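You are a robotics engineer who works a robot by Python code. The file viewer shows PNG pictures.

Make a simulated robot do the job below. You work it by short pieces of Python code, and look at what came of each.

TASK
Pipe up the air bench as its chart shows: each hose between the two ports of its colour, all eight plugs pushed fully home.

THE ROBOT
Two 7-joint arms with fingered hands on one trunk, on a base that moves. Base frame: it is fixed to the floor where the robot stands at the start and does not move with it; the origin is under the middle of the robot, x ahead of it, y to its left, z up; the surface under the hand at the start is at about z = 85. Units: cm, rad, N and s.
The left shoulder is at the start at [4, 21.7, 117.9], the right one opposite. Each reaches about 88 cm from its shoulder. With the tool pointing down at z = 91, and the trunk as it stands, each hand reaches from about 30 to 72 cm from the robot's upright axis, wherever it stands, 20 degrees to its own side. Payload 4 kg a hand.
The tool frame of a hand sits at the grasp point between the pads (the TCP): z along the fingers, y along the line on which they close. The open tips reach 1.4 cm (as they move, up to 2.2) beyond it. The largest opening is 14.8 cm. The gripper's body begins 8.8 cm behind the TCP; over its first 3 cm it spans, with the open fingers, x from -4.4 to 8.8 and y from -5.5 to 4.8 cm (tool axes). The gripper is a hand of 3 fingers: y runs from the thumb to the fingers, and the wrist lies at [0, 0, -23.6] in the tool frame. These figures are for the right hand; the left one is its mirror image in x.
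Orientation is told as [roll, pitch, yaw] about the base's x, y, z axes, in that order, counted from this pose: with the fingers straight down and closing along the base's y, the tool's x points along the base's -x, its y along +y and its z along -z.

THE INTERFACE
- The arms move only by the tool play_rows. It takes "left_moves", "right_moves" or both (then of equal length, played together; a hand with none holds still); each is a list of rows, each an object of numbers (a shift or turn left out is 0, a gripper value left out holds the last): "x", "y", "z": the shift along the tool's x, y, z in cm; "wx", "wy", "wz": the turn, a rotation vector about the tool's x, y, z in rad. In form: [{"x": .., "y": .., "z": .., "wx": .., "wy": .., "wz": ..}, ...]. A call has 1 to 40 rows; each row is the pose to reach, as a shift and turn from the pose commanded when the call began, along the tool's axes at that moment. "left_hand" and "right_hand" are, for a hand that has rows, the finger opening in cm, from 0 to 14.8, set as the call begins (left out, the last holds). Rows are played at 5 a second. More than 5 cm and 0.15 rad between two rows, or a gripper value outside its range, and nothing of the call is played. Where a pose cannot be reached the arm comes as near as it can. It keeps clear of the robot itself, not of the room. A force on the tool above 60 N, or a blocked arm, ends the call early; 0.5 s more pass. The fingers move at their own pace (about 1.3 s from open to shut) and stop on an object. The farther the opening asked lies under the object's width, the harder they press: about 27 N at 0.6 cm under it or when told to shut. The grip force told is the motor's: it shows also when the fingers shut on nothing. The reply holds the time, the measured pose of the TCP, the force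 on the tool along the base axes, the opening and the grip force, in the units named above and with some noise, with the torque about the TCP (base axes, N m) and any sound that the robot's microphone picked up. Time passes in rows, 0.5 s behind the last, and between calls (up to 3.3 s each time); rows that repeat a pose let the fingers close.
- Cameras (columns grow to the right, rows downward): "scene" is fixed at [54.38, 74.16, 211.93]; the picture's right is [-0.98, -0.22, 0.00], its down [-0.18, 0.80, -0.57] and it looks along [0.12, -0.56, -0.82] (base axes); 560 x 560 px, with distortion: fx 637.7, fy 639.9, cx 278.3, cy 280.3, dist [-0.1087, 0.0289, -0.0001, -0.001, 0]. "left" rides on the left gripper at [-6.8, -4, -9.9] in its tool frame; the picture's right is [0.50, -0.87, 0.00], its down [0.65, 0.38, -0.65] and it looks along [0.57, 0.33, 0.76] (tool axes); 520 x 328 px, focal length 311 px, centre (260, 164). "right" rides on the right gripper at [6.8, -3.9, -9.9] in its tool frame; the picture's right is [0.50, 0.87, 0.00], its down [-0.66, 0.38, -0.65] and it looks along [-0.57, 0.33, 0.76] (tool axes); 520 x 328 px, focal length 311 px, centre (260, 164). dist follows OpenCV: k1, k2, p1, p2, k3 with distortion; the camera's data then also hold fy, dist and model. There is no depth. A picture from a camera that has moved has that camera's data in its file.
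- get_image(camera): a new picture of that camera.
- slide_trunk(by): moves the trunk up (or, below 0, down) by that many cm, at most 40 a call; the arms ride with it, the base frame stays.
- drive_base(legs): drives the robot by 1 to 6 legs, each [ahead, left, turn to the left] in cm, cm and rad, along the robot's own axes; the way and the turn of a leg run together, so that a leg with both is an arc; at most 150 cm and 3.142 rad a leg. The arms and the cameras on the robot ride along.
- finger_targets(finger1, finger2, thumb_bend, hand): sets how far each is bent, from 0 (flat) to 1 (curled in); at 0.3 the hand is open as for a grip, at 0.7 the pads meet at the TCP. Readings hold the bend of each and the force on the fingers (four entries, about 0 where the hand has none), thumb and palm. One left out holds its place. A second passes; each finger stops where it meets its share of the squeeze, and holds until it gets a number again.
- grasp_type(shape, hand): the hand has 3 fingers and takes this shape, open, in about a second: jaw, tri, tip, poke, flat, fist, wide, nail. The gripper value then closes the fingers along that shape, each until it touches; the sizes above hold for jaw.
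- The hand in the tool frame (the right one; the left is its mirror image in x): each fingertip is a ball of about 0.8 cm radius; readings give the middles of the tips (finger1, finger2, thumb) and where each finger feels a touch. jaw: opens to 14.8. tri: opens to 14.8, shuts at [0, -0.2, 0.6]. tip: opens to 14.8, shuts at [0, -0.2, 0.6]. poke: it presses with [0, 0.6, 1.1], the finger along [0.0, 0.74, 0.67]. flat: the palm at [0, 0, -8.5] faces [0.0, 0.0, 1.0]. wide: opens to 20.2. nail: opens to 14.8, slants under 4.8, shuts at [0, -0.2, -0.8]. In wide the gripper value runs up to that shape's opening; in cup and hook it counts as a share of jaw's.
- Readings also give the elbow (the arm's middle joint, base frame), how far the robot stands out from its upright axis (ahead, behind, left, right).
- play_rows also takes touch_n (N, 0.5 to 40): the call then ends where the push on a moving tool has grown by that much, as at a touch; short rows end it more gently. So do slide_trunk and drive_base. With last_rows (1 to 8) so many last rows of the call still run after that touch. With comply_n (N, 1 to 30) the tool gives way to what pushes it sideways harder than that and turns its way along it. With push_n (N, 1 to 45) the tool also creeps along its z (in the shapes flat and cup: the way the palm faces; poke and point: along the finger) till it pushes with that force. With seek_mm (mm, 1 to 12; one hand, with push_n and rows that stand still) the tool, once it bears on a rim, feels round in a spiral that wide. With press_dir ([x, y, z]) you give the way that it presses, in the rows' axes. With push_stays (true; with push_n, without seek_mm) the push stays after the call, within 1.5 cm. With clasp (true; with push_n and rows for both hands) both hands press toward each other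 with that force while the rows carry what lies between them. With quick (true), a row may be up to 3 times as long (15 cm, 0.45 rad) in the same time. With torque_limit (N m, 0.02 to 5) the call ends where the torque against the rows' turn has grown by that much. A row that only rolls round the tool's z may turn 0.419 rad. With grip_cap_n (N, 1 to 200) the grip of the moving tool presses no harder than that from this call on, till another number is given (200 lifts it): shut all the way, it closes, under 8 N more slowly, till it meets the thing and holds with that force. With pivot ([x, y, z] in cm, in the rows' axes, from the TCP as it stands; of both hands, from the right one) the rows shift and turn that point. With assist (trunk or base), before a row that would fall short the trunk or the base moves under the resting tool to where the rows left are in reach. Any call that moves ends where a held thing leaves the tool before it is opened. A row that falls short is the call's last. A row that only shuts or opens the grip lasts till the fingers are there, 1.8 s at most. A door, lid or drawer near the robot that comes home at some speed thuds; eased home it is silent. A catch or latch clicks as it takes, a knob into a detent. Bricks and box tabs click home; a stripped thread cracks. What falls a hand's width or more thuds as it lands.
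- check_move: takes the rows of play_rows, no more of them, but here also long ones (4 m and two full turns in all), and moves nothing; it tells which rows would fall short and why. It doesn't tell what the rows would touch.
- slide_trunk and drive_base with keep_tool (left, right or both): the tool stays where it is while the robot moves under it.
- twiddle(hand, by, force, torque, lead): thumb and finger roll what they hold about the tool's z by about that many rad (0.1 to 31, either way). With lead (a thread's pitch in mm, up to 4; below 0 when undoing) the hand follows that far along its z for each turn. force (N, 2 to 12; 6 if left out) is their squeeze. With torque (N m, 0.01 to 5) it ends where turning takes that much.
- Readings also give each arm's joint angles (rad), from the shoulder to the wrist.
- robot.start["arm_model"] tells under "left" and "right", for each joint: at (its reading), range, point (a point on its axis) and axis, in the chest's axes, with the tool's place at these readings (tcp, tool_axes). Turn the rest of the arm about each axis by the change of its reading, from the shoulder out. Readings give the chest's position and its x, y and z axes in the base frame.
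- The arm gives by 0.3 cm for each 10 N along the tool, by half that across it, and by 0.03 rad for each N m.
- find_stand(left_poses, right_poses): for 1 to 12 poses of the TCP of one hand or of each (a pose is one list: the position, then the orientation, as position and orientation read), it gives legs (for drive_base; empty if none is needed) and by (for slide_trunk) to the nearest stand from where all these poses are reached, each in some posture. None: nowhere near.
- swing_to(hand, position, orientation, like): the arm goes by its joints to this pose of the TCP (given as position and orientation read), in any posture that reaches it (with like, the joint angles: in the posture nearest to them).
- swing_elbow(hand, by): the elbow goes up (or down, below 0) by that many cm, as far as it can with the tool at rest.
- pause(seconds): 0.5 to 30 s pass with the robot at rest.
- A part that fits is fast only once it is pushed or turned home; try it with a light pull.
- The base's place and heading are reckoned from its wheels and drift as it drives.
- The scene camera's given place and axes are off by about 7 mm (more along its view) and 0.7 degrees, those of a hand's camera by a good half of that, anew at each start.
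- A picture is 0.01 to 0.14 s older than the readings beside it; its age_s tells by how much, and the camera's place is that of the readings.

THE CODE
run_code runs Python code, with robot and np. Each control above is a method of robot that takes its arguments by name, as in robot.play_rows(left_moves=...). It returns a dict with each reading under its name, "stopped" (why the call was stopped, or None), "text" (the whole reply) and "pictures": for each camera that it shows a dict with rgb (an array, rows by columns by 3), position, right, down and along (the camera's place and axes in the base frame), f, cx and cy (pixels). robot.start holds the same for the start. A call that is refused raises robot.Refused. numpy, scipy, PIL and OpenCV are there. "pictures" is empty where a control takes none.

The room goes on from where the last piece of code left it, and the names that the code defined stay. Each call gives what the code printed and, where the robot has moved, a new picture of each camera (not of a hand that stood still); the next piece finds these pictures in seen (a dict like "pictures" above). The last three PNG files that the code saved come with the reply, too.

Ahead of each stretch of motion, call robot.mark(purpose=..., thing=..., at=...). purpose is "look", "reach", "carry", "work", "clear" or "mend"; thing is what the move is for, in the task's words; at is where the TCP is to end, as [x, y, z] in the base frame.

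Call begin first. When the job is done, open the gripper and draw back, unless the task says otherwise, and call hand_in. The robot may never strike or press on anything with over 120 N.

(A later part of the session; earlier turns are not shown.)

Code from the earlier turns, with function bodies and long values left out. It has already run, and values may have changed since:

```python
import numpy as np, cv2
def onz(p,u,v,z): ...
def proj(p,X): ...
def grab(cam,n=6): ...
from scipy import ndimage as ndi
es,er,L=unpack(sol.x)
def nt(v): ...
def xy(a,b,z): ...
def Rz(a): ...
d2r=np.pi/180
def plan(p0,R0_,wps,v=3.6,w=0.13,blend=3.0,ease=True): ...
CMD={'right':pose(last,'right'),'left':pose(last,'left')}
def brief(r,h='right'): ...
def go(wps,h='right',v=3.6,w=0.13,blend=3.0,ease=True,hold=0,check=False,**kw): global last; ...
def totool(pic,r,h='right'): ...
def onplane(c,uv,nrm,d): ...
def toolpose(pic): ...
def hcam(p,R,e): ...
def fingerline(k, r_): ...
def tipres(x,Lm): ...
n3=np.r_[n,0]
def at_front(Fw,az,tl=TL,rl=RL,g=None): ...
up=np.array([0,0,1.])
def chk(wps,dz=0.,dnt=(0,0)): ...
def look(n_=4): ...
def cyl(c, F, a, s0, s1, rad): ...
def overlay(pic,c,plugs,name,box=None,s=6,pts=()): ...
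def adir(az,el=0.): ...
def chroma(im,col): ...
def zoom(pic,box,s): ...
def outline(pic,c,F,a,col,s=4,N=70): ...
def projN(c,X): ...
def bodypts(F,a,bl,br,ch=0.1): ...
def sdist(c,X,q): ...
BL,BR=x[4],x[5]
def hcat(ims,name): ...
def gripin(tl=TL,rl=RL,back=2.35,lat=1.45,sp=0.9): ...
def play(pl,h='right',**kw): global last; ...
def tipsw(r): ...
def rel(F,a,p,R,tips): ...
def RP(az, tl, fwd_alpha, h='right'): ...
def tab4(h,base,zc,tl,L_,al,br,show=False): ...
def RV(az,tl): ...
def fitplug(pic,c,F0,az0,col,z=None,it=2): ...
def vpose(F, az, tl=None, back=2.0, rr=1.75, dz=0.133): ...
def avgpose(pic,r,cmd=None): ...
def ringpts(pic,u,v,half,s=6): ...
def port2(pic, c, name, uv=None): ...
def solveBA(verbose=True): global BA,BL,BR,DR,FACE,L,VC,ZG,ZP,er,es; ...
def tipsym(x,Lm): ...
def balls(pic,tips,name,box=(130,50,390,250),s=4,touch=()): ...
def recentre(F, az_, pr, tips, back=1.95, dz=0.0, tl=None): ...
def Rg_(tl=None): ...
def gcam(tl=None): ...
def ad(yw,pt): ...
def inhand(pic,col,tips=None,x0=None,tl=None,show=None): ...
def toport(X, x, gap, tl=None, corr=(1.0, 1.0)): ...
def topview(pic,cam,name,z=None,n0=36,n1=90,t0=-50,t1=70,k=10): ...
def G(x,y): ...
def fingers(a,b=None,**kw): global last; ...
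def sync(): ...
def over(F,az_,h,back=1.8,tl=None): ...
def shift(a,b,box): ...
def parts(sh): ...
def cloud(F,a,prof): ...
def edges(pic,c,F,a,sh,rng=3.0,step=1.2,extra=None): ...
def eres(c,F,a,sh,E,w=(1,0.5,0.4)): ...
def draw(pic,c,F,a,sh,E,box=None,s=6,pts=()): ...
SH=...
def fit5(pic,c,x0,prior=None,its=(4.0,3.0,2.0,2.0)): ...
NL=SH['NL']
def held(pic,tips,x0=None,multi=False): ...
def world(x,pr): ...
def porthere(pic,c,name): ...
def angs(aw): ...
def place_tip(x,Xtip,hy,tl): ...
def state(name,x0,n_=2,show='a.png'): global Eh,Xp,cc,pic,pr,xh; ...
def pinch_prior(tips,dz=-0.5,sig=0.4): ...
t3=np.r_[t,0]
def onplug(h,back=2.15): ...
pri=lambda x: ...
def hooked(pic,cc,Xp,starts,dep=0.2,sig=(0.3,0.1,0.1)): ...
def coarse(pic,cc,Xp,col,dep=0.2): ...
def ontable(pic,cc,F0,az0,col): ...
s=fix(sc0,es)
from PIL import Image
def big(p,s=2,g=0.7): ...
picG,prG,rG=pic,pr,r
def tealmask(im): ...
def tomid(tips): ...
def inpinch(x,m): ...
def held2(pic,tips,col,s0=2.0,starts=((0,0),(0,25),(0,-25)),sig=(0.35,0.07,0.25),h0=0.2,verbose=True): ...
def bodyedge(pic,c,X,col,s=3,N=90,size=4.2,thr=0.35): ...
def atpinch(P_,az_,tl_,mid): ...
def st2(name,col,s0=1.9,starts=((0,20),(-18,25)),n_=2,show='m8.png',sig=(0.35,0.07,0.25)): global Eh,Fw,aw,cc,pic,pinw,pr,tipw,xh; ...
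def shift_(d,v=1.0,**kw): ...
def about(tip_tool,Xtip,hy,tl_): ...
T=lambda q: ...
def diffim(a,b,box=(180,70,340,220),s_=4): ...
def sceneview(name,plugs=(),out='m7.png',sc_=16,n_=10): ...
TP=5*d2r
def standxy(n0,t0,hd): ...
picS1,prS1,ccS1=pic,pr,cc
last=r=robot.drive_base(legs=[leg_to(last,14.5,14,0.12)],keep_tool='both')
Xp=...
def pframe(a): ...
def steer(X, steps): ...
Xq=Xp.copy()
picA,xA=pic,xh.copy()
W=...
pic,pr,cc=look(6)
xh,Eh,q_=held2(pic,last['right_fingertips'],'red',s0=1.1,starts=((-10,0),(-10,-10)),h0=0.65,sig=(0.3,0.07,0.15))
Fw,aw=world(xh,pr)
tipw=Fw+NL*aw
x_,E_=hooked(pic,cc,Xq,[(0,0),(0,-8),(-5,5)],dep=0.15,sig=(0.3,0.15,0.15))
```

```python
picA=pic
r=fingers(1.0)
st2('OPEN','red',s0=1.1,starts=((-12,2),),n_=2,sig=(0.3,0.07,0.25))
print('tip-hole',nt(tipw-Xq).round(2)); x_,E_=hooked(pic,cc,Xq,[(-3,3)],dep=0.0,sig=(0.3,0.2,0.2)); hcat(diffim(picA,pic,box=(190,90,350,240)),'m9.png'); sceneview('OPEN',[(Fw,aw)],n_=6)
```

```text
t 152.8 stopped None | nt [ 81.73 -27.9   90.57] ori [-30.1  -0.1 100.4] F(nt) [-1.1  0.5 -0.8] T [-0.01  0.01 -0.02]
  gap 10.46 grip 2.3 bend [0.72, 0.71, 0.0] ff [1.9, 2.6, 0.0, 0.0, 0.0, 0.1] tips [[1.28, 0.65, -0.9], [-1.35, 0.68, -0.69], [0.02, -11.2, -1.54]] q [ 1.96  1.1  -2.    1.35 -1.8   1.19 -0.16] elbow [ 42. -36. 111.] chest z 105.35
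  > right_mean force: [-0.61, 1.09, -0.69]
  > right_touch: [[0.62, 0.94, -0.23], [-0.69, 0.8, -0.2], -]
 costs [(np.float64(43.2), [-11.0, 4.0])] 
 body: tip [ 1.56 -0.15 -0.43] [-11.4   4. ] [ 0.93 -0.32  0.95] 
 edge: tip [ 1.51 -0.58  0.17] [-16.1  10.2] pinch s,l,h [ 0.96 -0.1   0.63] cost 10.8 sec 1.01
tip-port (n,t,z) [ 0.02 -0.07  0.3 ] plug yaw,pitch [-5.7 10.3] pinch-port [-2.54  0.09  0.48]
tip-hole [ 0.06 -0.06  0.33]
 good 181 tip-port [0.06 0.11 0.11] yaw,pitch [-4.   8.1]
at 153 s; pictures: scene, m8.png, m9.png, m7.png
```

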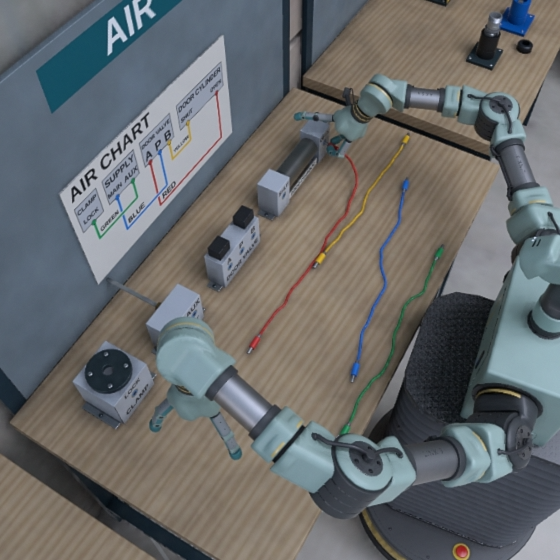

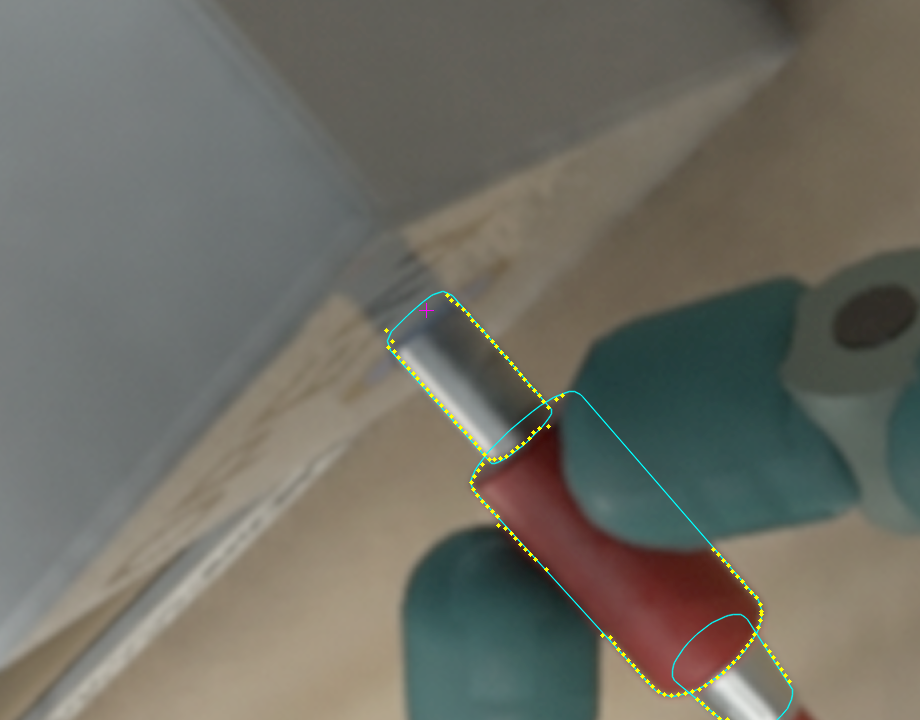

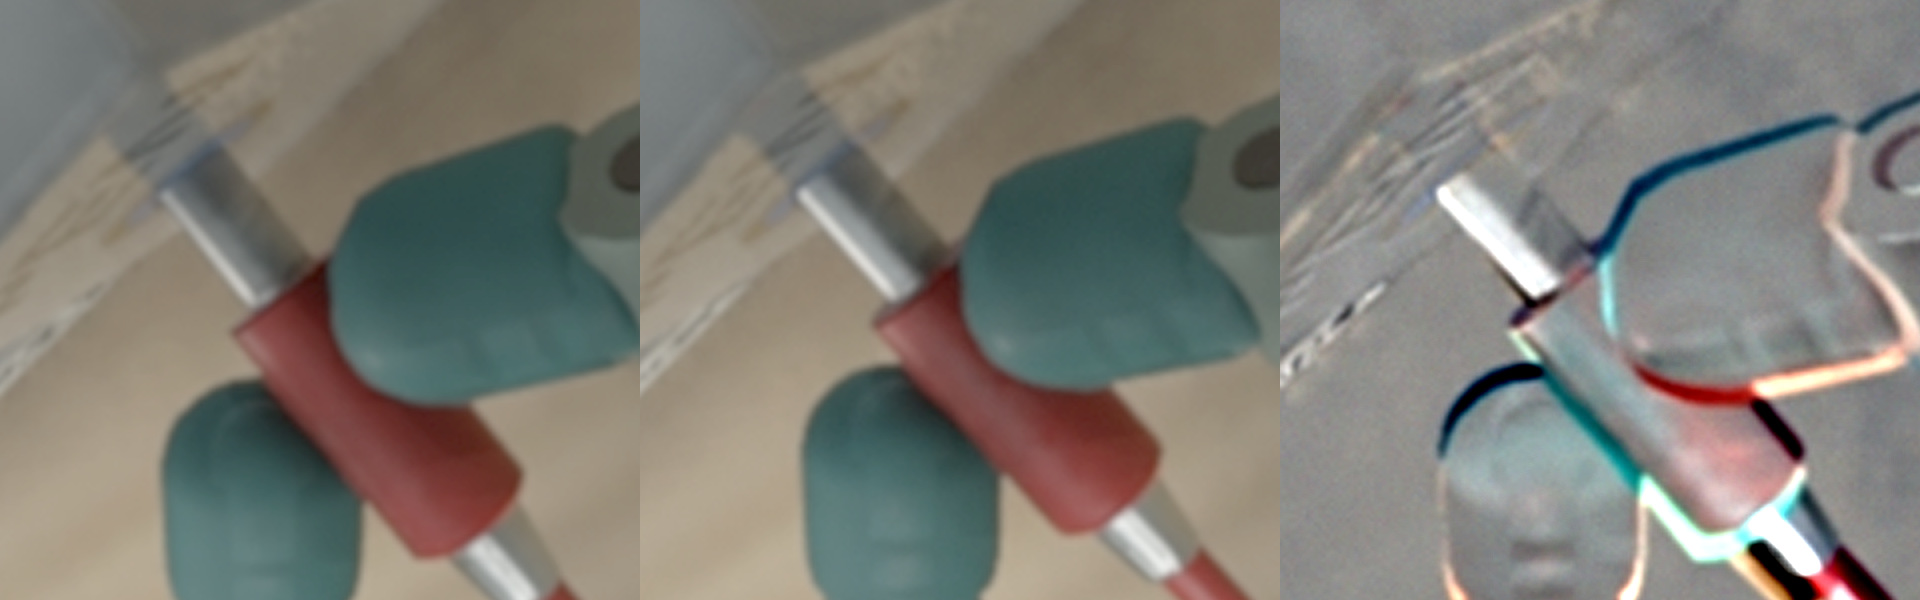

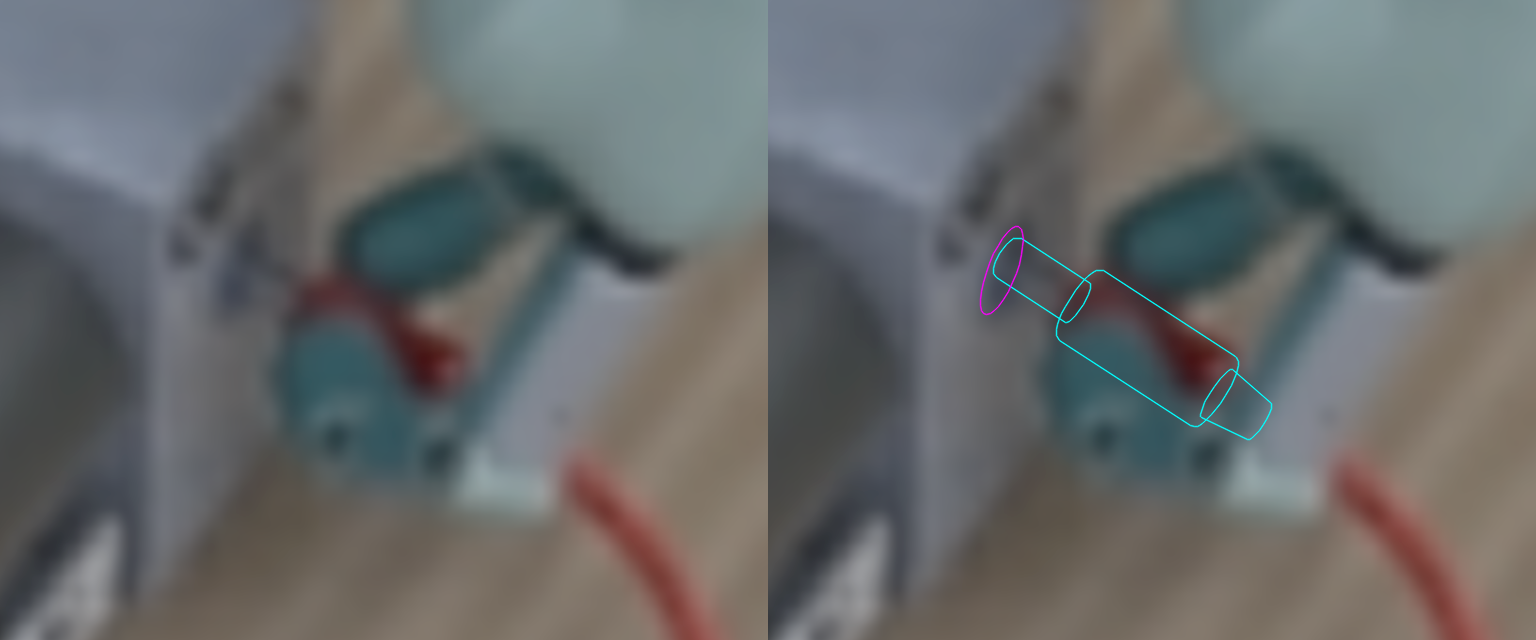

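```python
pic,pr,cc=look(10)
def enh(p,box,s_,g=0.7):
    A=zoom(p,box,s_).astype(float); lo,hi=np.percentile(A,1),np.percentile(A,99.5); return Image.fromarray(np.clip(255*np.clip((A-lo)/(hi-lo),0,1)**g,0,255).astype(np.uint8))
box=(205,100,280,180); im=enh(pic,box,12); im2=np.array(im); T=lambda q:((np.array(q)-np.array(box[:2]))*12-0.5).round().astype(np.int32)
for rad,colr in ((0.45,(255,255,0)),(0.78,(255,0,255)),(1.0,(255,128,0))):
    cv2.polylines(im2,[T([proj(cc,Xq+rad*(np.cos(a_)*t3+np.sin(a_)*up)) for a_ in np.linspace(0,6.28,60)])],True,colr,1,cv2.LINE_AA)
for pf in parts(SH)[:2]: cv2.polylines(im2,[cv2.convexHull(T(projN(cc,cloud(Fw,aw,pf))))],True,(0,255,255),1,cv2.LINE_AA)
hcat([im,Image.fromarray(im2)],'m8.png'); print(nt(cc['position']-Xq), nt(pr[0]))
hcat([enh(picS1,(150,235,205,300),14),enh(picG,(170,110,260,180),10)],'m9.png')
```

```text
[-1.533 -6.555  9.749] [ 81.714 -27.911  90.55 ]
at 153 s; pictures: m8.png, m9.png
```

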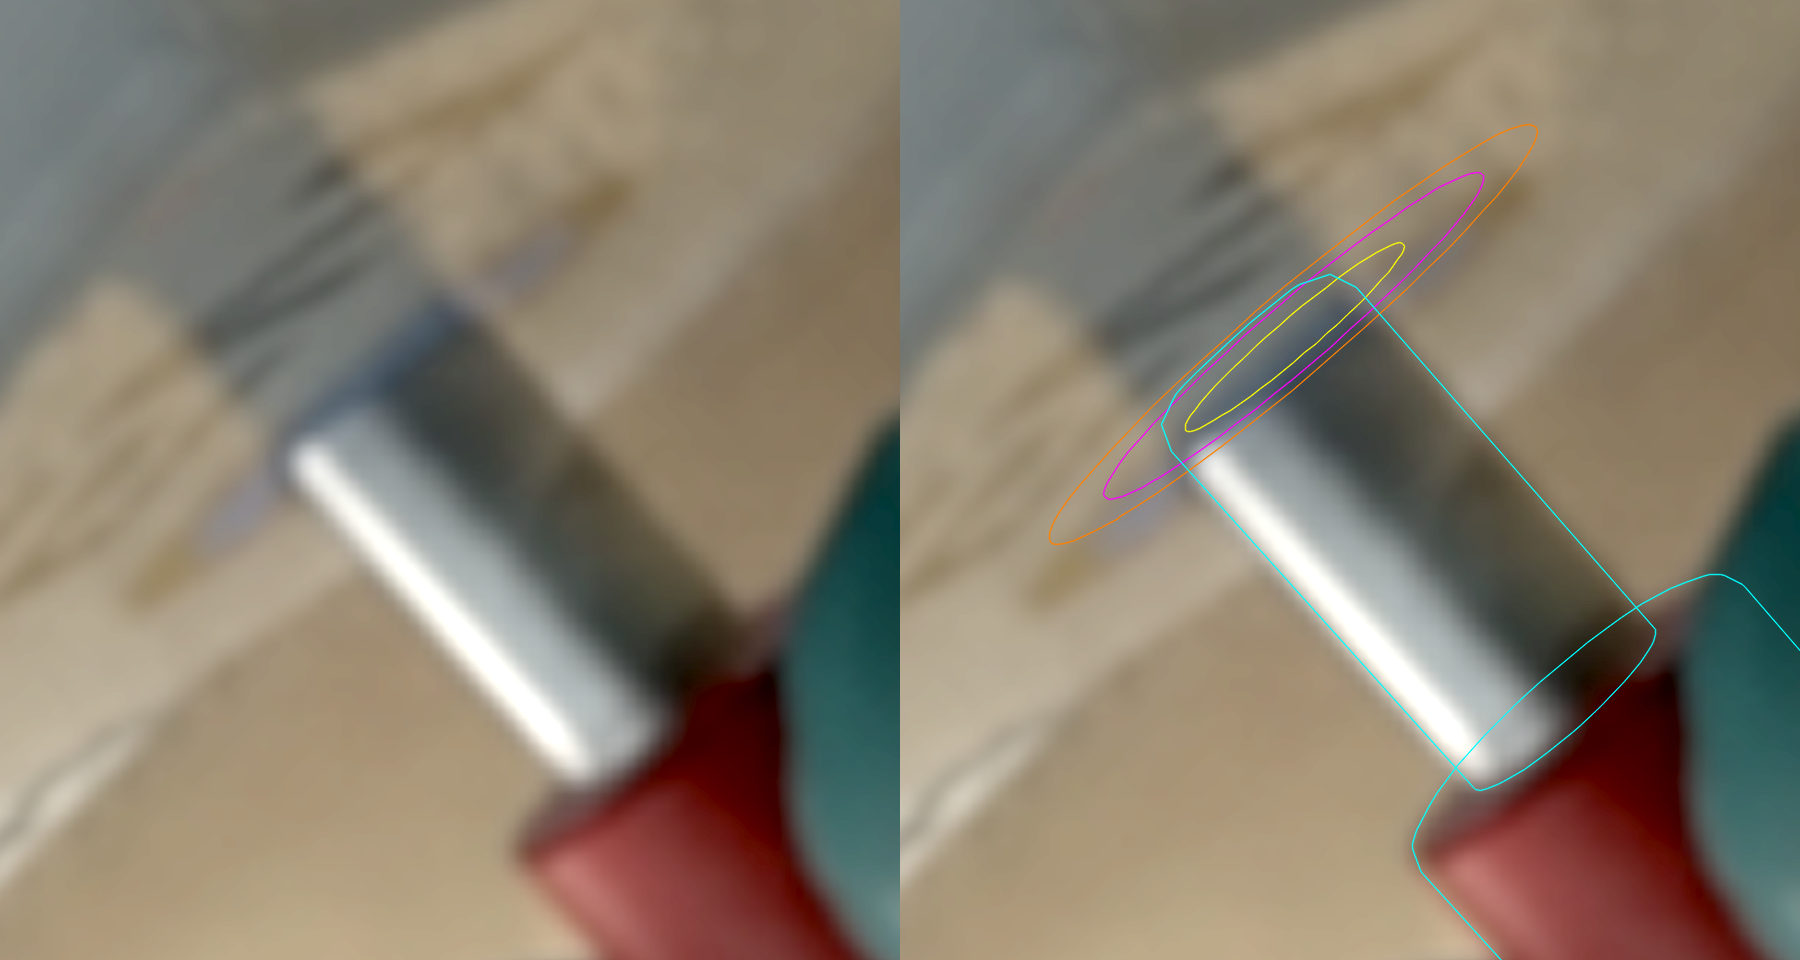

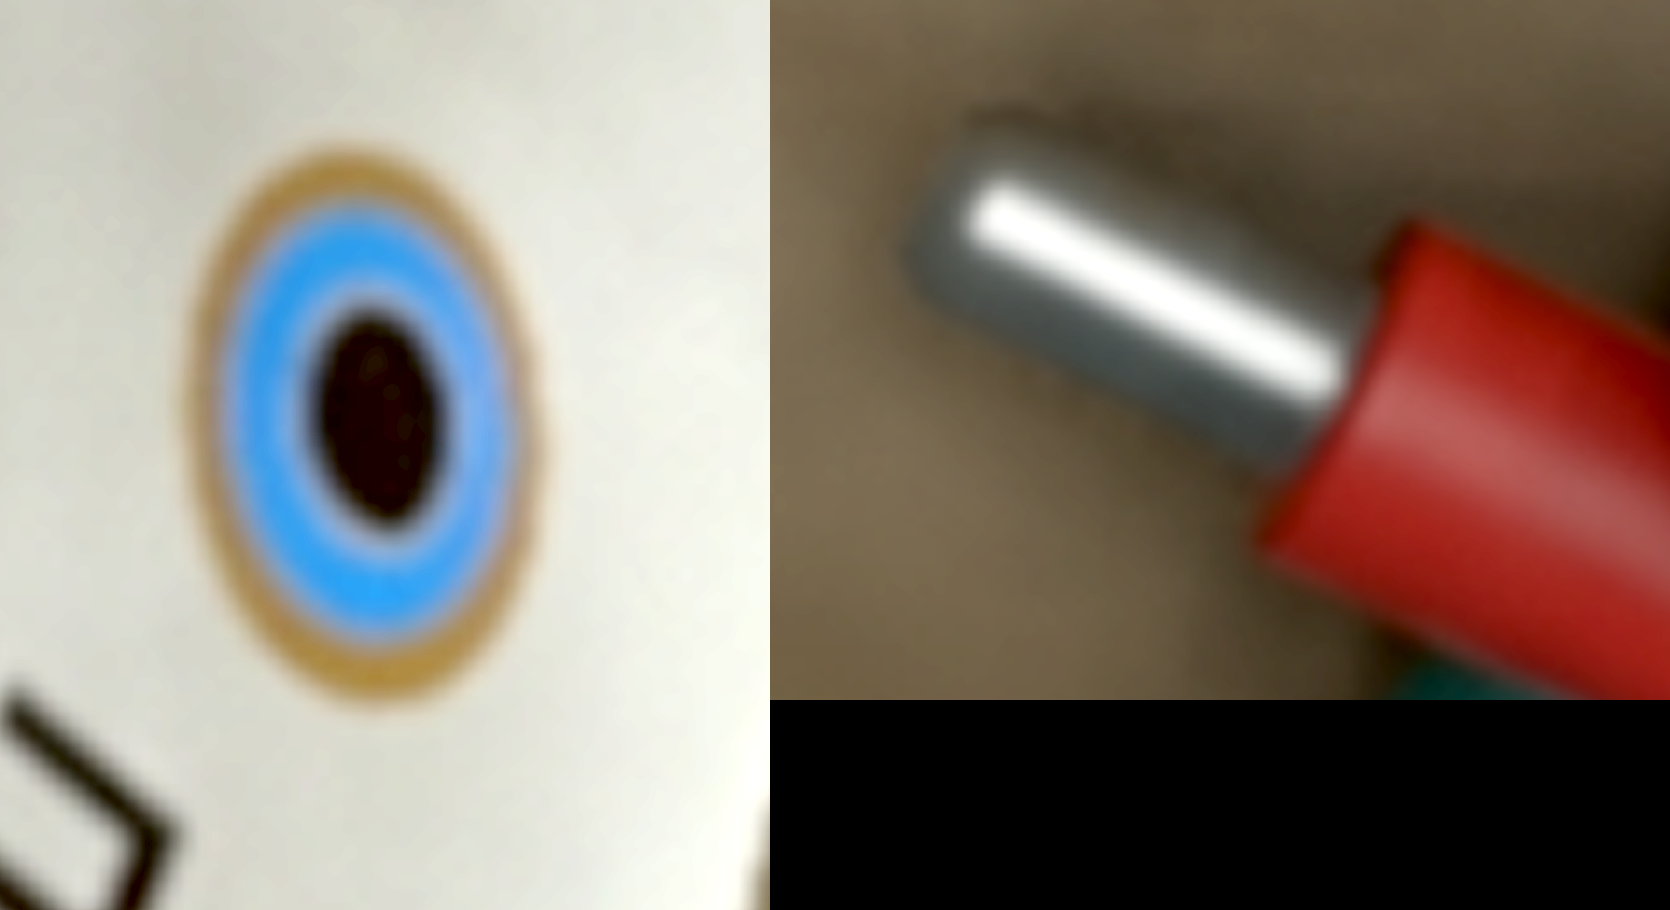

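```python
picA=pic; X0=tipw.copy()
W=steer(X0,[(0.04,0,0,-3,4,11,29),(0.07,0,0,0,-2,12,28),(0.12,0,-0.04,3,-7,13,27),(0.22,0.03,-0.08,4,-9,13,27),(0.35,0.05,-0.12,3,-7,13,27)])
r=play(W,touch_n=5)
st2('OPEN','red',s0=0.9,starts=((-10,-5),),n_=2,sig=(0.3,0.07,0.25))
print('tip-hole',nt(tipw-Xq).round(2)); hcat([enh(picA,(195,95,345,265),5),enh(pic,(195,95,345,265),5)],'m9.png'); sceneview('OPEN',[(Fw,aw)],n_=6)
```

```text
t 154.8 stopped stopped in row 5 (right hand): the held thing left the tool; the commanded pose is now the measured one | nt [ 82.28 -28.47  91.23] ori [-27.4   0.1 103.5] F(nt) [-1.1 -0.6 -0.2] T [ 0.   -0.01  0.05]
  gap 10.3 grip 0.0 bend [0.73, 0.73, 0.0] ff [0.1, 0.0, 0.0, 0.0, 0.1, 0.1] tips [[1.1, 0.62, -0.98], [-1.01, 0.58, -0.94], [0.02, -11.2, -1.54]] q [ 1.96  1.05 -2.    1.23 -1.73  1.27 -0.33] elbow [ 44. -35. 112.] chest z 105.35
  > right joints allow a turn about the tool's z of: [3.316, -2.618]
  > stopped in row 5 (right hand): the held thing left the tool; the commanded pose is now the measured one
 costs [(np.float64(298.1), [-3.0, -18.0])] 
 body: tip [ 1.71 -0.37 -1.11] [ -2.8 -17.7] [1.57 0.19 0.73] 
 edge: tip [ 0.56 -1.17  2.03] [-34.9  42.2] pinch s,l,h [0.91 0.03 0.18] cost 0.0 sec 0.67
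tip-port (n,t,z) [-0.1  -1.28  2.82] plug yaw,pitch [-20.   40.1] pinch-port [-1.95 -0.57  1.4 ]
tip-hole [-0.05 -1.27  2.85]
at 155 s; pictures: scene, right, m8.png, m9.png, m7.png
```

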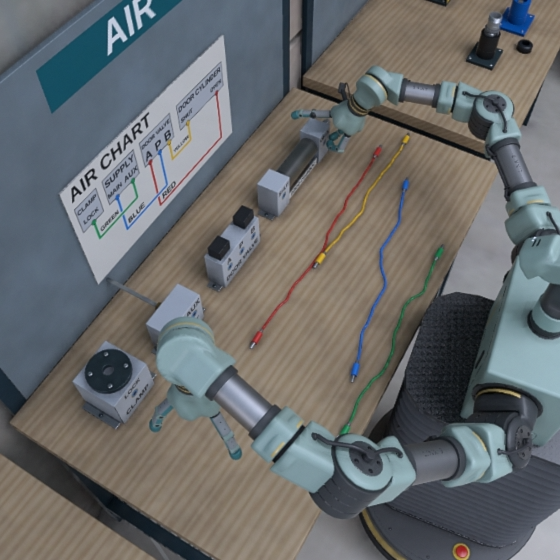

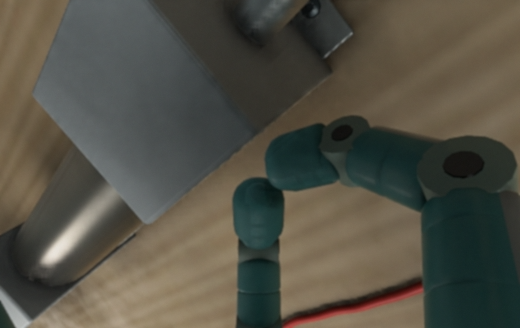

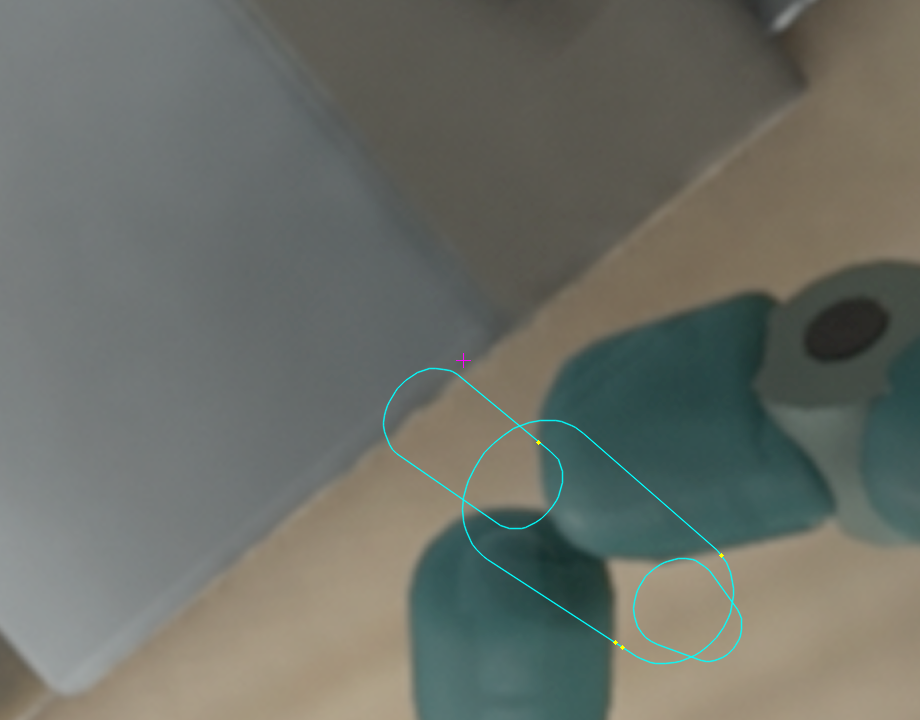

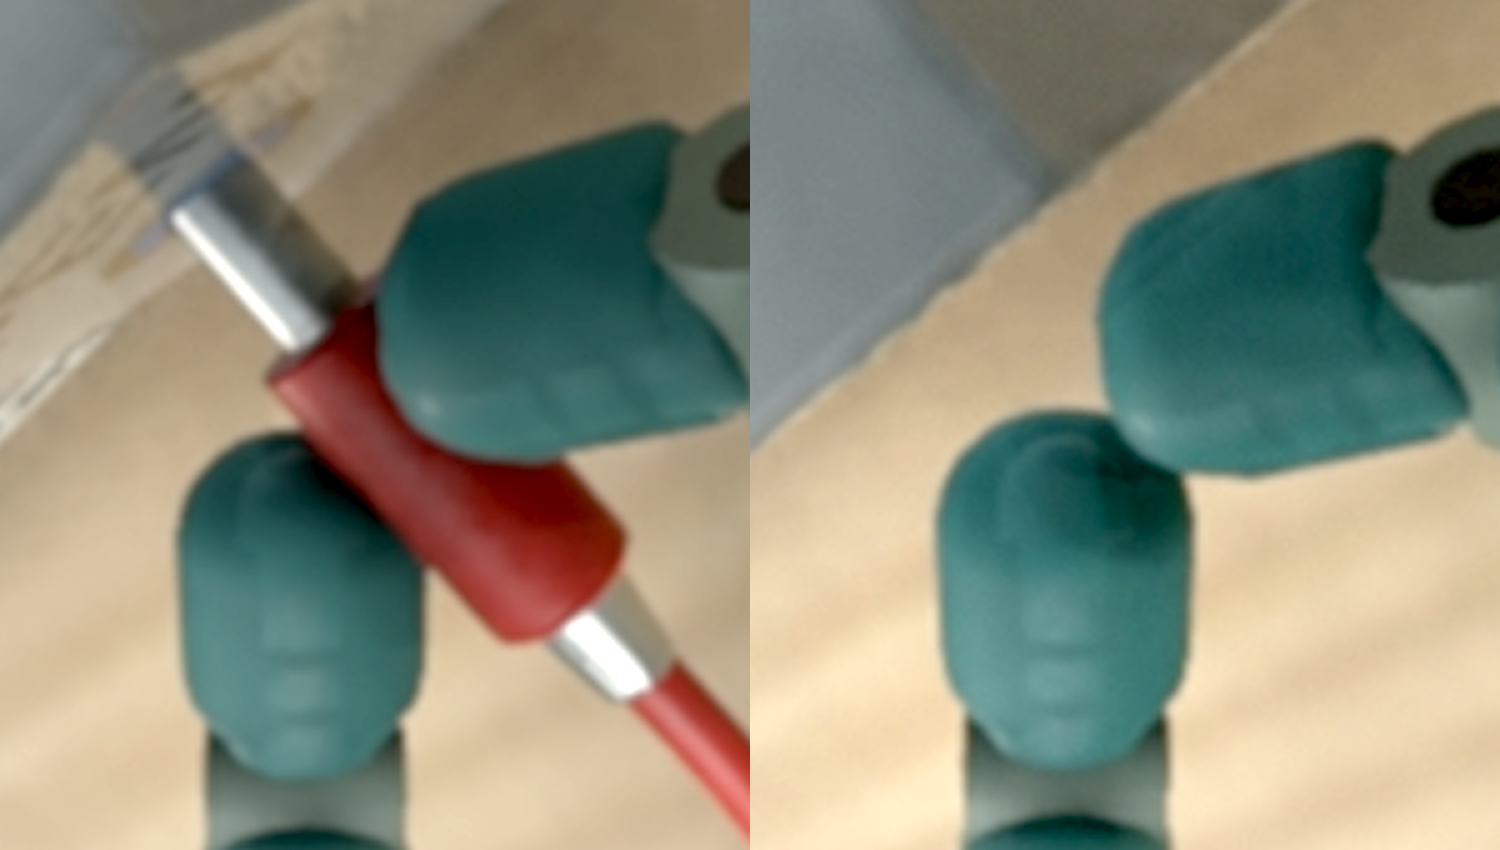

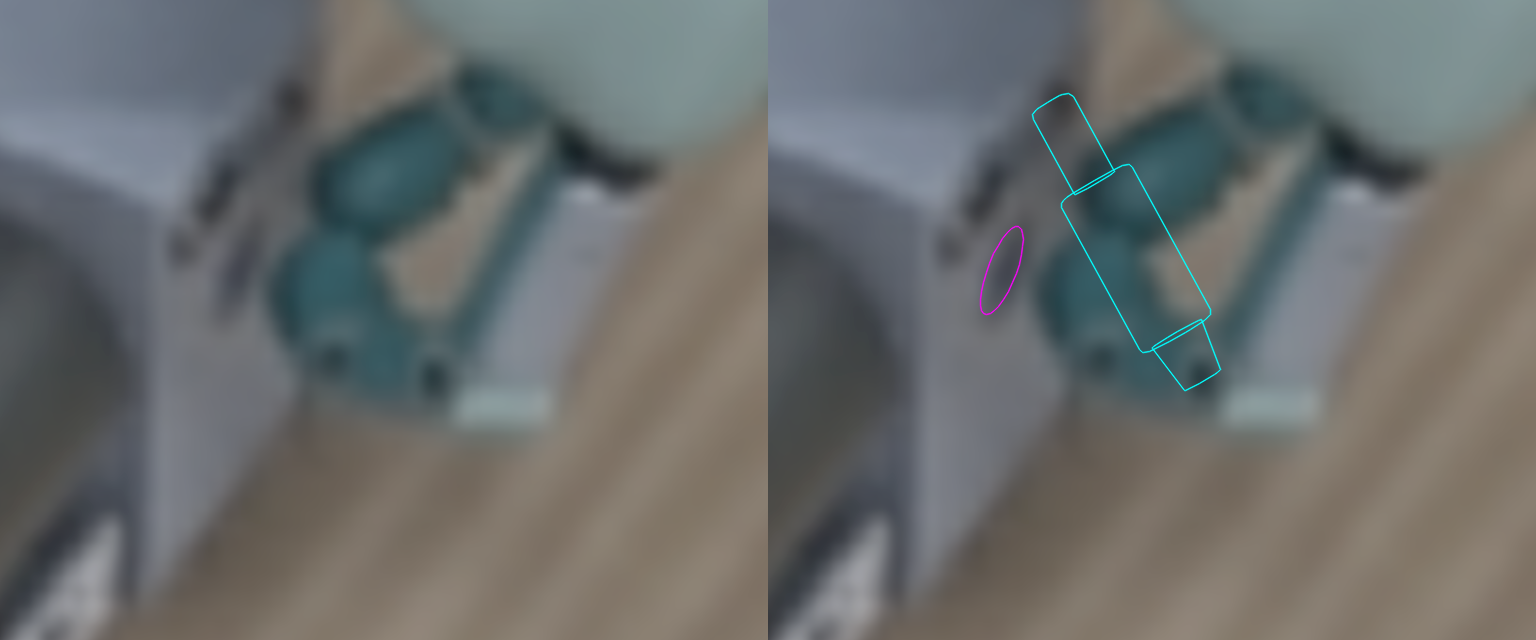

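```python
scn,_=grab('scene',8); topview(scn,s,'m9.png')
def sceneplug(scn,col,n0,t0,az0,out=None):
    # body centre and direction of a plug on the bench from the scene picture
    X=xy(n0,t0,ZG); u,v=proj(s,X); h=12; box=(int(u)-h,int(v)-h,int(u)+h,int(v)+h); k=6; m=chroma(zoom(scn,box,k),col); bg=np.median(m); mk=m>bg+0.5*(np.percentile(m,98)-bg)
    dt=ndi.distance_transform_edt(mk); core=dt>0.72*dt.max(); lab,nl=ndi.label(core); i=lab[np.unravel_index(np.argmax(dt),dt.shape)]; yy,xx=np.nonzero(lab==i)
    P_=np.array([onz(s,(x_+.5)/k+box[0],(y_+.5)/k+box[1],ZG) for x_,y_ in zip(xx[::3],yy[::3])]); c_=P_.mean(0); d_=np.linalg.svd(P_-c_)[2][0]; d_*=np.sign(d_@adir(az0)); dd_=nt(d_)
    az_=np.arctan2(dd_[1],dd_[0]); print(col,'centre',nt(c_).round(2),'az',round(az_/d2r,1)); return c_+d_*BL/2,az_
Fp,azp=sceneplug(scn,'red',71.5,-33,-80*d2r); print(nt(Fp))
```

```text
red centre [ 70.8  -36.92  85.68] az -85.8
[ 70.906 -38.361  85.684]
at 155 s; pictures: m9.png
```

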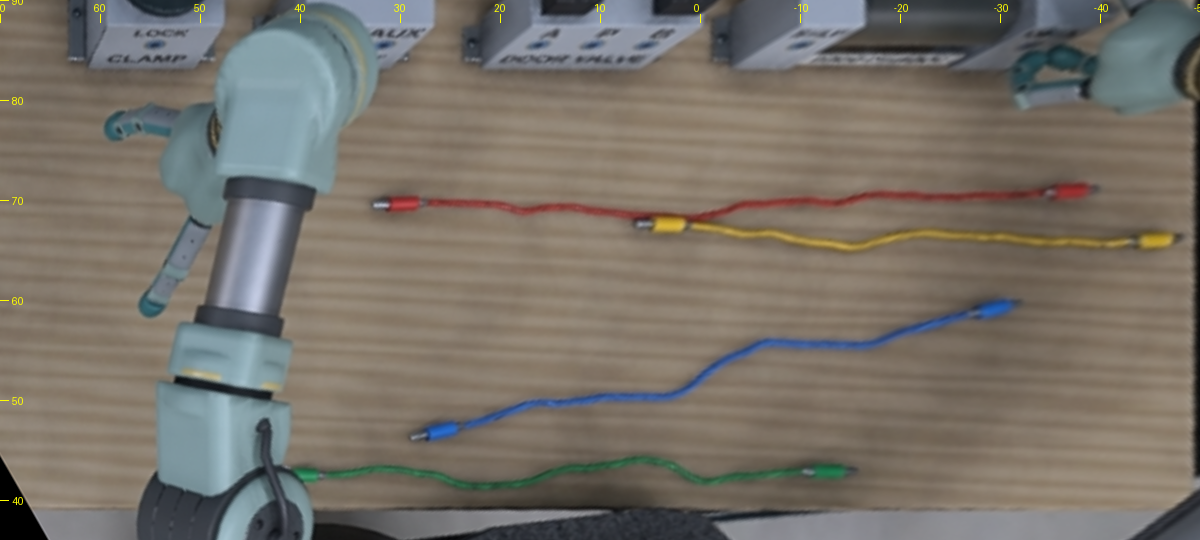

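```python
SB=3.6; TIPO=np.array([0,0.9,-0.85])
def ready(F,az_,via,col,w=0.14,v=3.6):
    # come over the plug, take the nail pose with the thumb spread, and measure the plug
    global last,pic,pr,cc
    r=go(via+[over(F,az_,6.0,SB,TP)],w=w,v=v,grip_cap_n=200)
    if r['stopped'] or 'out of reach' in r['text']: return None
    last=r=robot.grasp_type(shape='nail',hand='right')
    p0,Rc=CMD['right']; p1,R1=over(F,az_,3.2,SB,TP)
    r=play([(p0+(p1-p0)*f_,R1) for f_ in (0.05,0.15,0.3,0.5,0.7,0.88,1.0)],right_hand=2.0)
    if r['stopped']: return None
    last=r=robot.finger_targets(hand='right',thumb_bend=0); brief(r)
    pic,pr,cc=look(3); F_,a_,E=ontable(pic,cc,F,az_,col); F_[2]=ZG; print(rel(F_,adir(a_),*pr,r['right_fingertips']).round(2)); return F_,a_
sync(); robot.mark(purpose='mend',thing='red hose, right plug',at=over(Fp,azp,-0.1,SB,TP)[0].round(1).tolist())
res_=ready(Fp,azp,[(xy(77.5,-29.5,93),RV(0,22*d2r))],'red')
```

```text
t 158.3 stopped None | nt [ 70.77 -35.67  91.1 ] ori [-5.   0.2  4. ] F(nt) [ 0.1  0.6 -0.2] T [-0.    0.01  0.  ]
  gap 10.3 grip 0.0 bend [0.73, 0.73, 0.0] ff [0.0, 0.0, 0.0, 0.0, 0.0, 0.0] tips [[1.1, 0.62, -0.98], [-1.01, 0.58, -0.94], [0.02, -11.2, -1.54]] q [ 2.11  1.06 -2.15  1.2  -2.    1.92  1.06] elbow [ 43. -36. 114.] chest z 105.35
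  > right joints allow a turn about the tool's z of: [2.269, -4.014]
t 161.2 stopped None | nt [ 70.83 -35.56  88.41] ori [-5.   0.2  4.1] F(nt) [ 0.   0.5 -0.6] T [-0.02  0.03  0.03]
  gap 3.76 grip 0.1 bend [0.7, 0.69, 0.52] ff [0.1, 0.0, 0.0, 0.1, 0.0, 0.0] tips [[1.76, 0.84, -0.8], [-1.72, 0.98, -0.84], [-0.01, -2.7, -0.79]] q [ 2.04  1.08 -2.13  1.22 -2.    1.85  1.11] elbow [ 42. -36. 113.] chest z 105.35
  > right joints allow a turn about the tool's z of: [1.92, -4.014]
t 162.6 stopped None | nt [ 70.82 -35.57  88.42] ori [-5.   0.2  4.1] F(nt) [ 0.2 -0.6  0.2] T [0.   0.   0.03]
  gap 10.37 grip 0.0 bend [0.7, 0.7, 0.0] ff [0.0, 0.0, 0.1, 0.0, 0.0, 0.1] tips [[1.6, 0.87, -0.8], [-1.63, 0.92, -0.81], [0.0, -10.86, -1.21]] q [ 2.04  1.08 -2.13  1.22 -2.    1.85  1.11] elbow [ 42. -36. 113.] chest z 105.35
  > right_mean force: [0.27, -0.1, 0.1]
plug front [ 71.02 -37.97  85.68] az -85.6 res 0.12
 edge fit [ 71.09 -37.93  85.57] -85.3 0.18
[[-3.36 -1.67  3.43]
 [-3.38  1.56  3.43]
 [ 8.3  -0.18  4.86]]
at 163 s; pictures: scene, right
```

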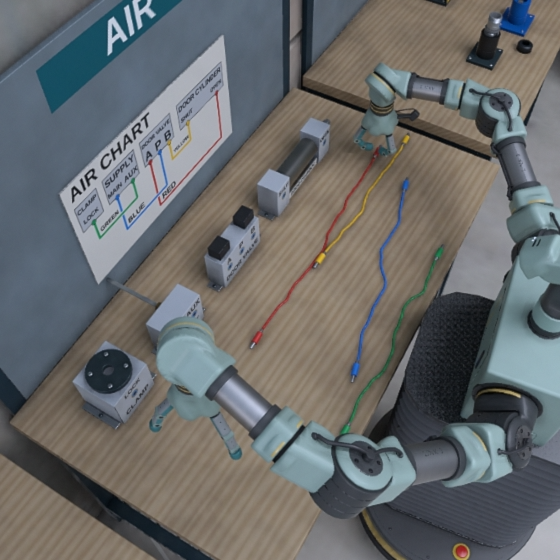

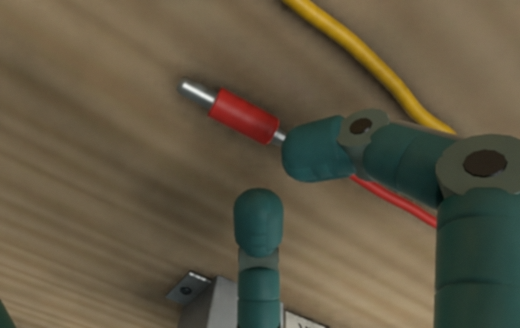

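```python
def setdown(F,az_,col,cap=7.5,back=None):
    global pic,pr,cc
    back=SB if back is None else back; CMD['right']=(pr[0],CMD['right'][1])
    r=play([over(F,az_,h_,back,TP) for h_ in (2.7,1.9,1.1,0.5,0.15,-0.08,-0.22,-0.34,-0.45)],touch_n=3,grip_cap_n=cap)
    pic,pr,cc=look(3); F_,a_,E=ontable(pic,cc,F,az_,col); F_[2]=ZG; rl=rel(F_,adir(a_),*pr,r['right_fingertips']); print(rl.round(2)); return F_,a_,rl
Fp,azp=res_; TIPO=np.array([0,0.9,-0.8])
Fp,azp,rl=setdown(Fp,azp,'red')
if abs(rl[:2,1].mean())<0.3 and rl[:2,2].mean()<0.2 and abs(rl[:2,0].mean()+SB)<0.2:
    r=fingers(1.0)
    pic,pr,cc=look(3); F_,a_,E=ontable(pic,cc,Fp,azp,'red'); F_[2]=ZG; print(rel(F_,adir(a_),*pr,r['right_fingertips']).round(2))
    draw(pic,cc,F_,adir(a_),SH,E,box=(150,80,350,240),s=5).save('m8.png')
```

```text
t 165.4 stopped stopped in row 9 (right hand): the force on the tool changed by as much as was asked; the commanded pose now lies on the row's line, as far along as the tool got | nt [ 70.71 -35.31  85.06] ori [-4.9  0.3  4.6] F(nt) [-0.6  0.   1.1] T [ 0.03 -0.01  0.04]
  gap 10.69 grip 0.3 bend [0.7, 0.7, 0.0] ff [0.0, 0.8, 0.1, 0.0, 0.1, 0.1] tips [[1.61, 1.0, -0.92], [-1.59, 0.92, -0.96], [0.0, -11.1, -1.42]] q [ 1.96  1.09 -2.1   1.24 -1.98  1.77  1.16] elbow [ 43. -36. 111.] chest z 105.35
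  > right_touch: [-, [-1.33, 0.81, -0.15], -]
  > right joints allow a turn about the tool's z of: [1.92, -4.189]
  > stopped in row 9 (right hand): the force on the tool changed by as much as was asked; the commanded pose now lies on the row's line, as far along as the tool got
plug front [ 70.83 -38.05  85.68] az -85.7 res 0.14
 edge fit [ 70.87 -38.01  85.65] -85.5 0.19
[[-3.78 -1.53  0.2 ]
 [-3.71  1.67  0.23]
 [ 8.23  0.09  1.73]]
at 165 s; pictures: scene, right
```

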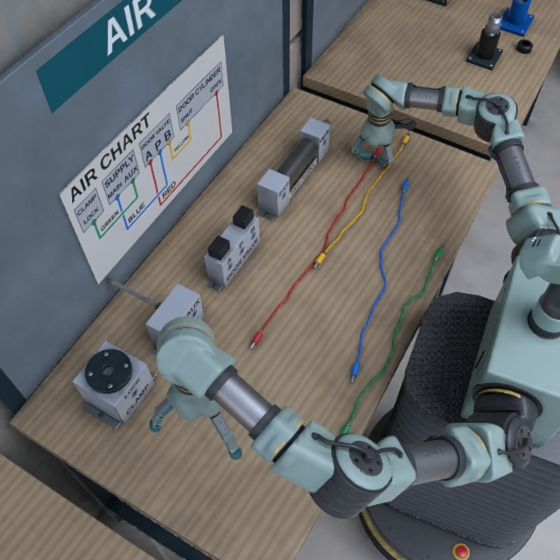

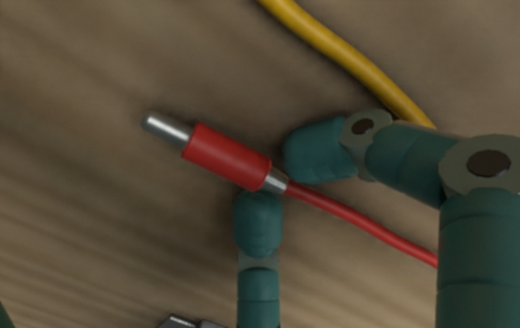

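```python
r=fingers(1.0)
pic,pr,cc=look(3); F_,a_,E=ontable(pic,cc,Fp,azp,'red'); F_[2]=ZG; print(rel(F_,adir(a_),*pr,r['right_fingertips']).round(2))
x_,E,q_=held2(pic,r['right_fingertips'],'red',s0=3.45,starts=((0,25),),sig=(0.3,0.07,0.3)); Fw,aw=world(x_,pr); print(nt(Fw).round(2),angs(aw).round(1))
draw(pic,cc,Fw,aw,SH,E,box=(120,80,340,240),s=5).save('m8.png')
```

```text
t 166.8 stopped None | nt [ 70.72 -35.3   85.03] ori [-5.   0.3  4.6] F(nt) [-1.2 -0.1  0.4] T [-0.03  0.04  0.01]
  gap 10.05 grip 1.4 bend [0.76, 0.74, 0.0] ff [1.3, 1.1, 0.0, 0.1, 0.1, 0.0] tips [[0.82, 0.39, -1.4], [-0.93, 0.48, -1.07], [0.0, -11.1, -1.42]] q [ 1.96  1.09 -2.1   1.24 -1.98  1.77  1.16] elbow [ 43. -36. 111.] chest z 105.35
  > right_mean force: [0.13, 0.17, 0.53]
  > right_touch: [[0.46, -0.24, -0.77], [-0.71, -0.16, -0.65], -]
plug front [ 71.55 -38.22  85.68] az -79.7 res 0.22
 edge fit [ 71.54 -38.21  85.71] -79.9 0.21
[[-3.58 -1.04  0.69]
 [-3.48  0.71  0.35]
 [ 7.89 -1.31  1.71]]
 costs [(np.float64(14.1), [7.0, 24.0])] 
 body: tip [3.72 0.59 2.64] [ 7.  23.8] [3.54 0.04 0.27] 
 edge: tip [3.76 0.73 2.5 ] [ 7.1 23.6] pinch s,l,h [ 3.53 -0.08  0.41] cost 15.2 sec 0.79
[ 71.53 -38.19  85.72] [-78.9  -1.3]
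at 167 s; pictures: scene, right, m8.png
```

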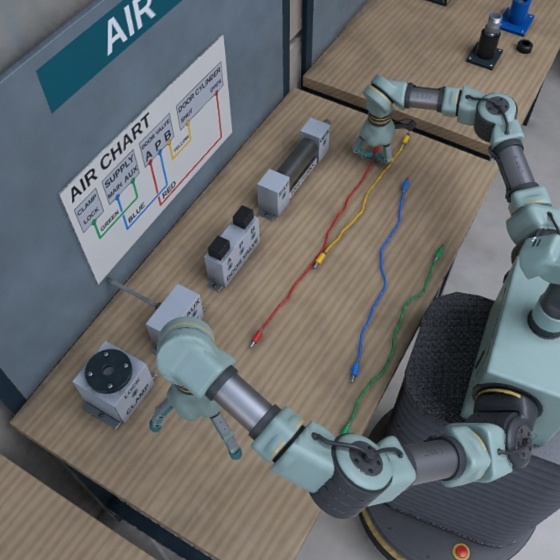

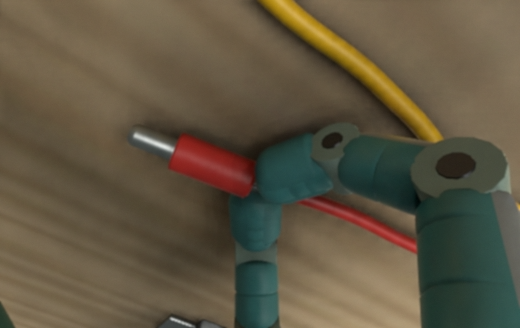

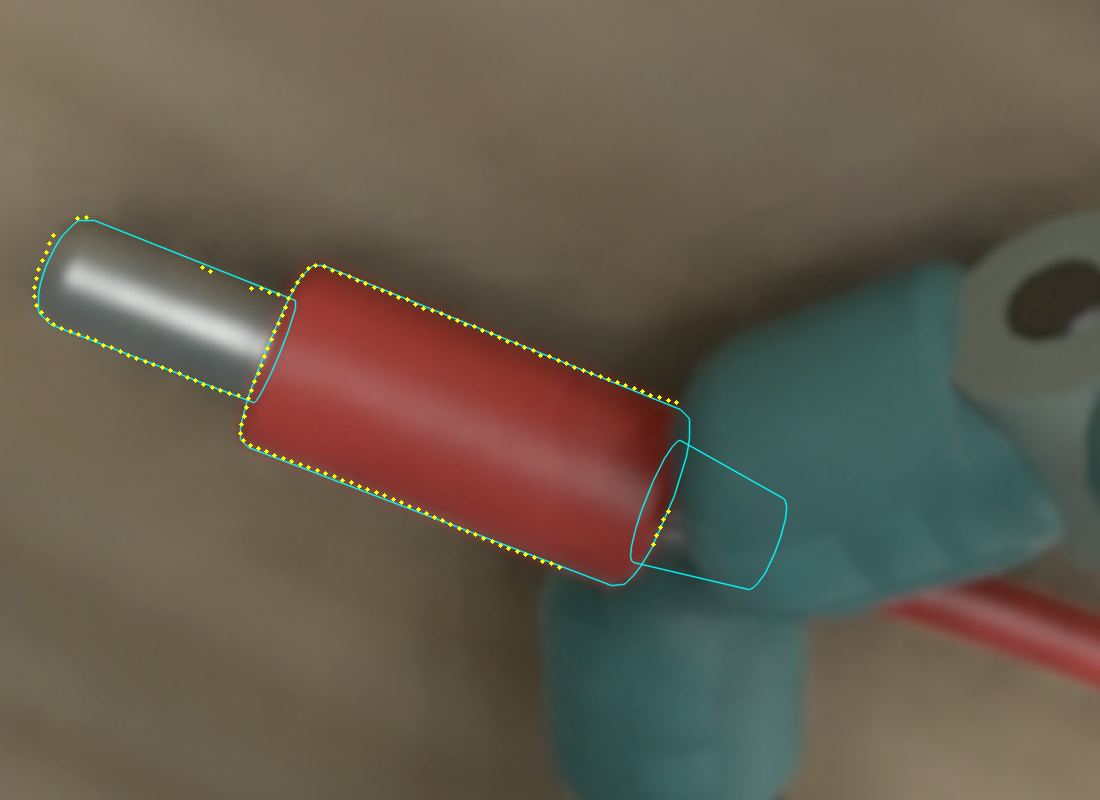

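```python
robot.mark(purpose='carry',thing='red hose, right plug to CYLINDER OPEN',at=(L['OPEN']-4*n3).round(1).tolist())
sync(); p0,Rc=CMD['right']; picA=pic
r=play([(p0+up*h_,Rc) for h_ in (0.05,0.25,0.6,1.1,1.6,2.0,2.2,2.2)])
pic,pr,cc=look(1); x_,E,q_=held2(pic,r['right_fingertips'],'red',s0=3.5,starts=((5,25),(5,0)),sig=(0.3,0.1,0.3),h0=0.4); Fw,aw=world(x_,pr); print(nt(Fw).round(2),angs(aw).round(1),tipsw(r).round(2))
draw(pic,cc,Fw,aw,SH,E,box=(120,60,340,240),s=5).save('m8.png')
```

```text
t 168.8 stopped None | nt [ 70.89 -35.35  87.19] ori [-5.   0.3  4.6] F(nt) [-0.4  0.5 -0.5] T [ 0.02  0.01 -0.01]
  gap 10.02 grip 0.9 bend [0.76, 0.74, 0.0] ff [1.3, 1.3, 0.1, 0.1, 0.1, 0.0] tips [[0.82, 0.39, -1.4], [-0.98, 0.37, -1.12], [0.0, -11.1, -1.42]] q [ 2.01  1.09 -2.11  1.24 -2.    1.83  1.13] elbow [ 42. -36. 112.] chest z 105.35
  > right_touch: [[0.45, -0.34, -0.84], [-0.69, -0.26, -0.76], -]
  > right joints allow a turn about the tool's z of: [1.92, -4.189]
 costs [(np.float64(6.0), [7.0, 28.0]), (np.float64(6.0), [7.0, 28.0])] 
 body: tip [3.66 0.67 2.84] [ 6.8 27.7] [ 3.49 -0.04  0.44] 
 edge: tip [3.69 0.76 2.75] [ 7.  27.5] pinch s,l,h [ 3.49 -0.11  0.53] cost 12.6 sec 0.86
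[ 71.68 -38.22  88.  ] [-79.1   2.6] [[ 70.04 -34.91  88.55]
 [ 71.83 -34.81  88.27]
 [ 71.77 -46.25  89.57]]
at 169 s; pictures: scene, right, m8.png
```

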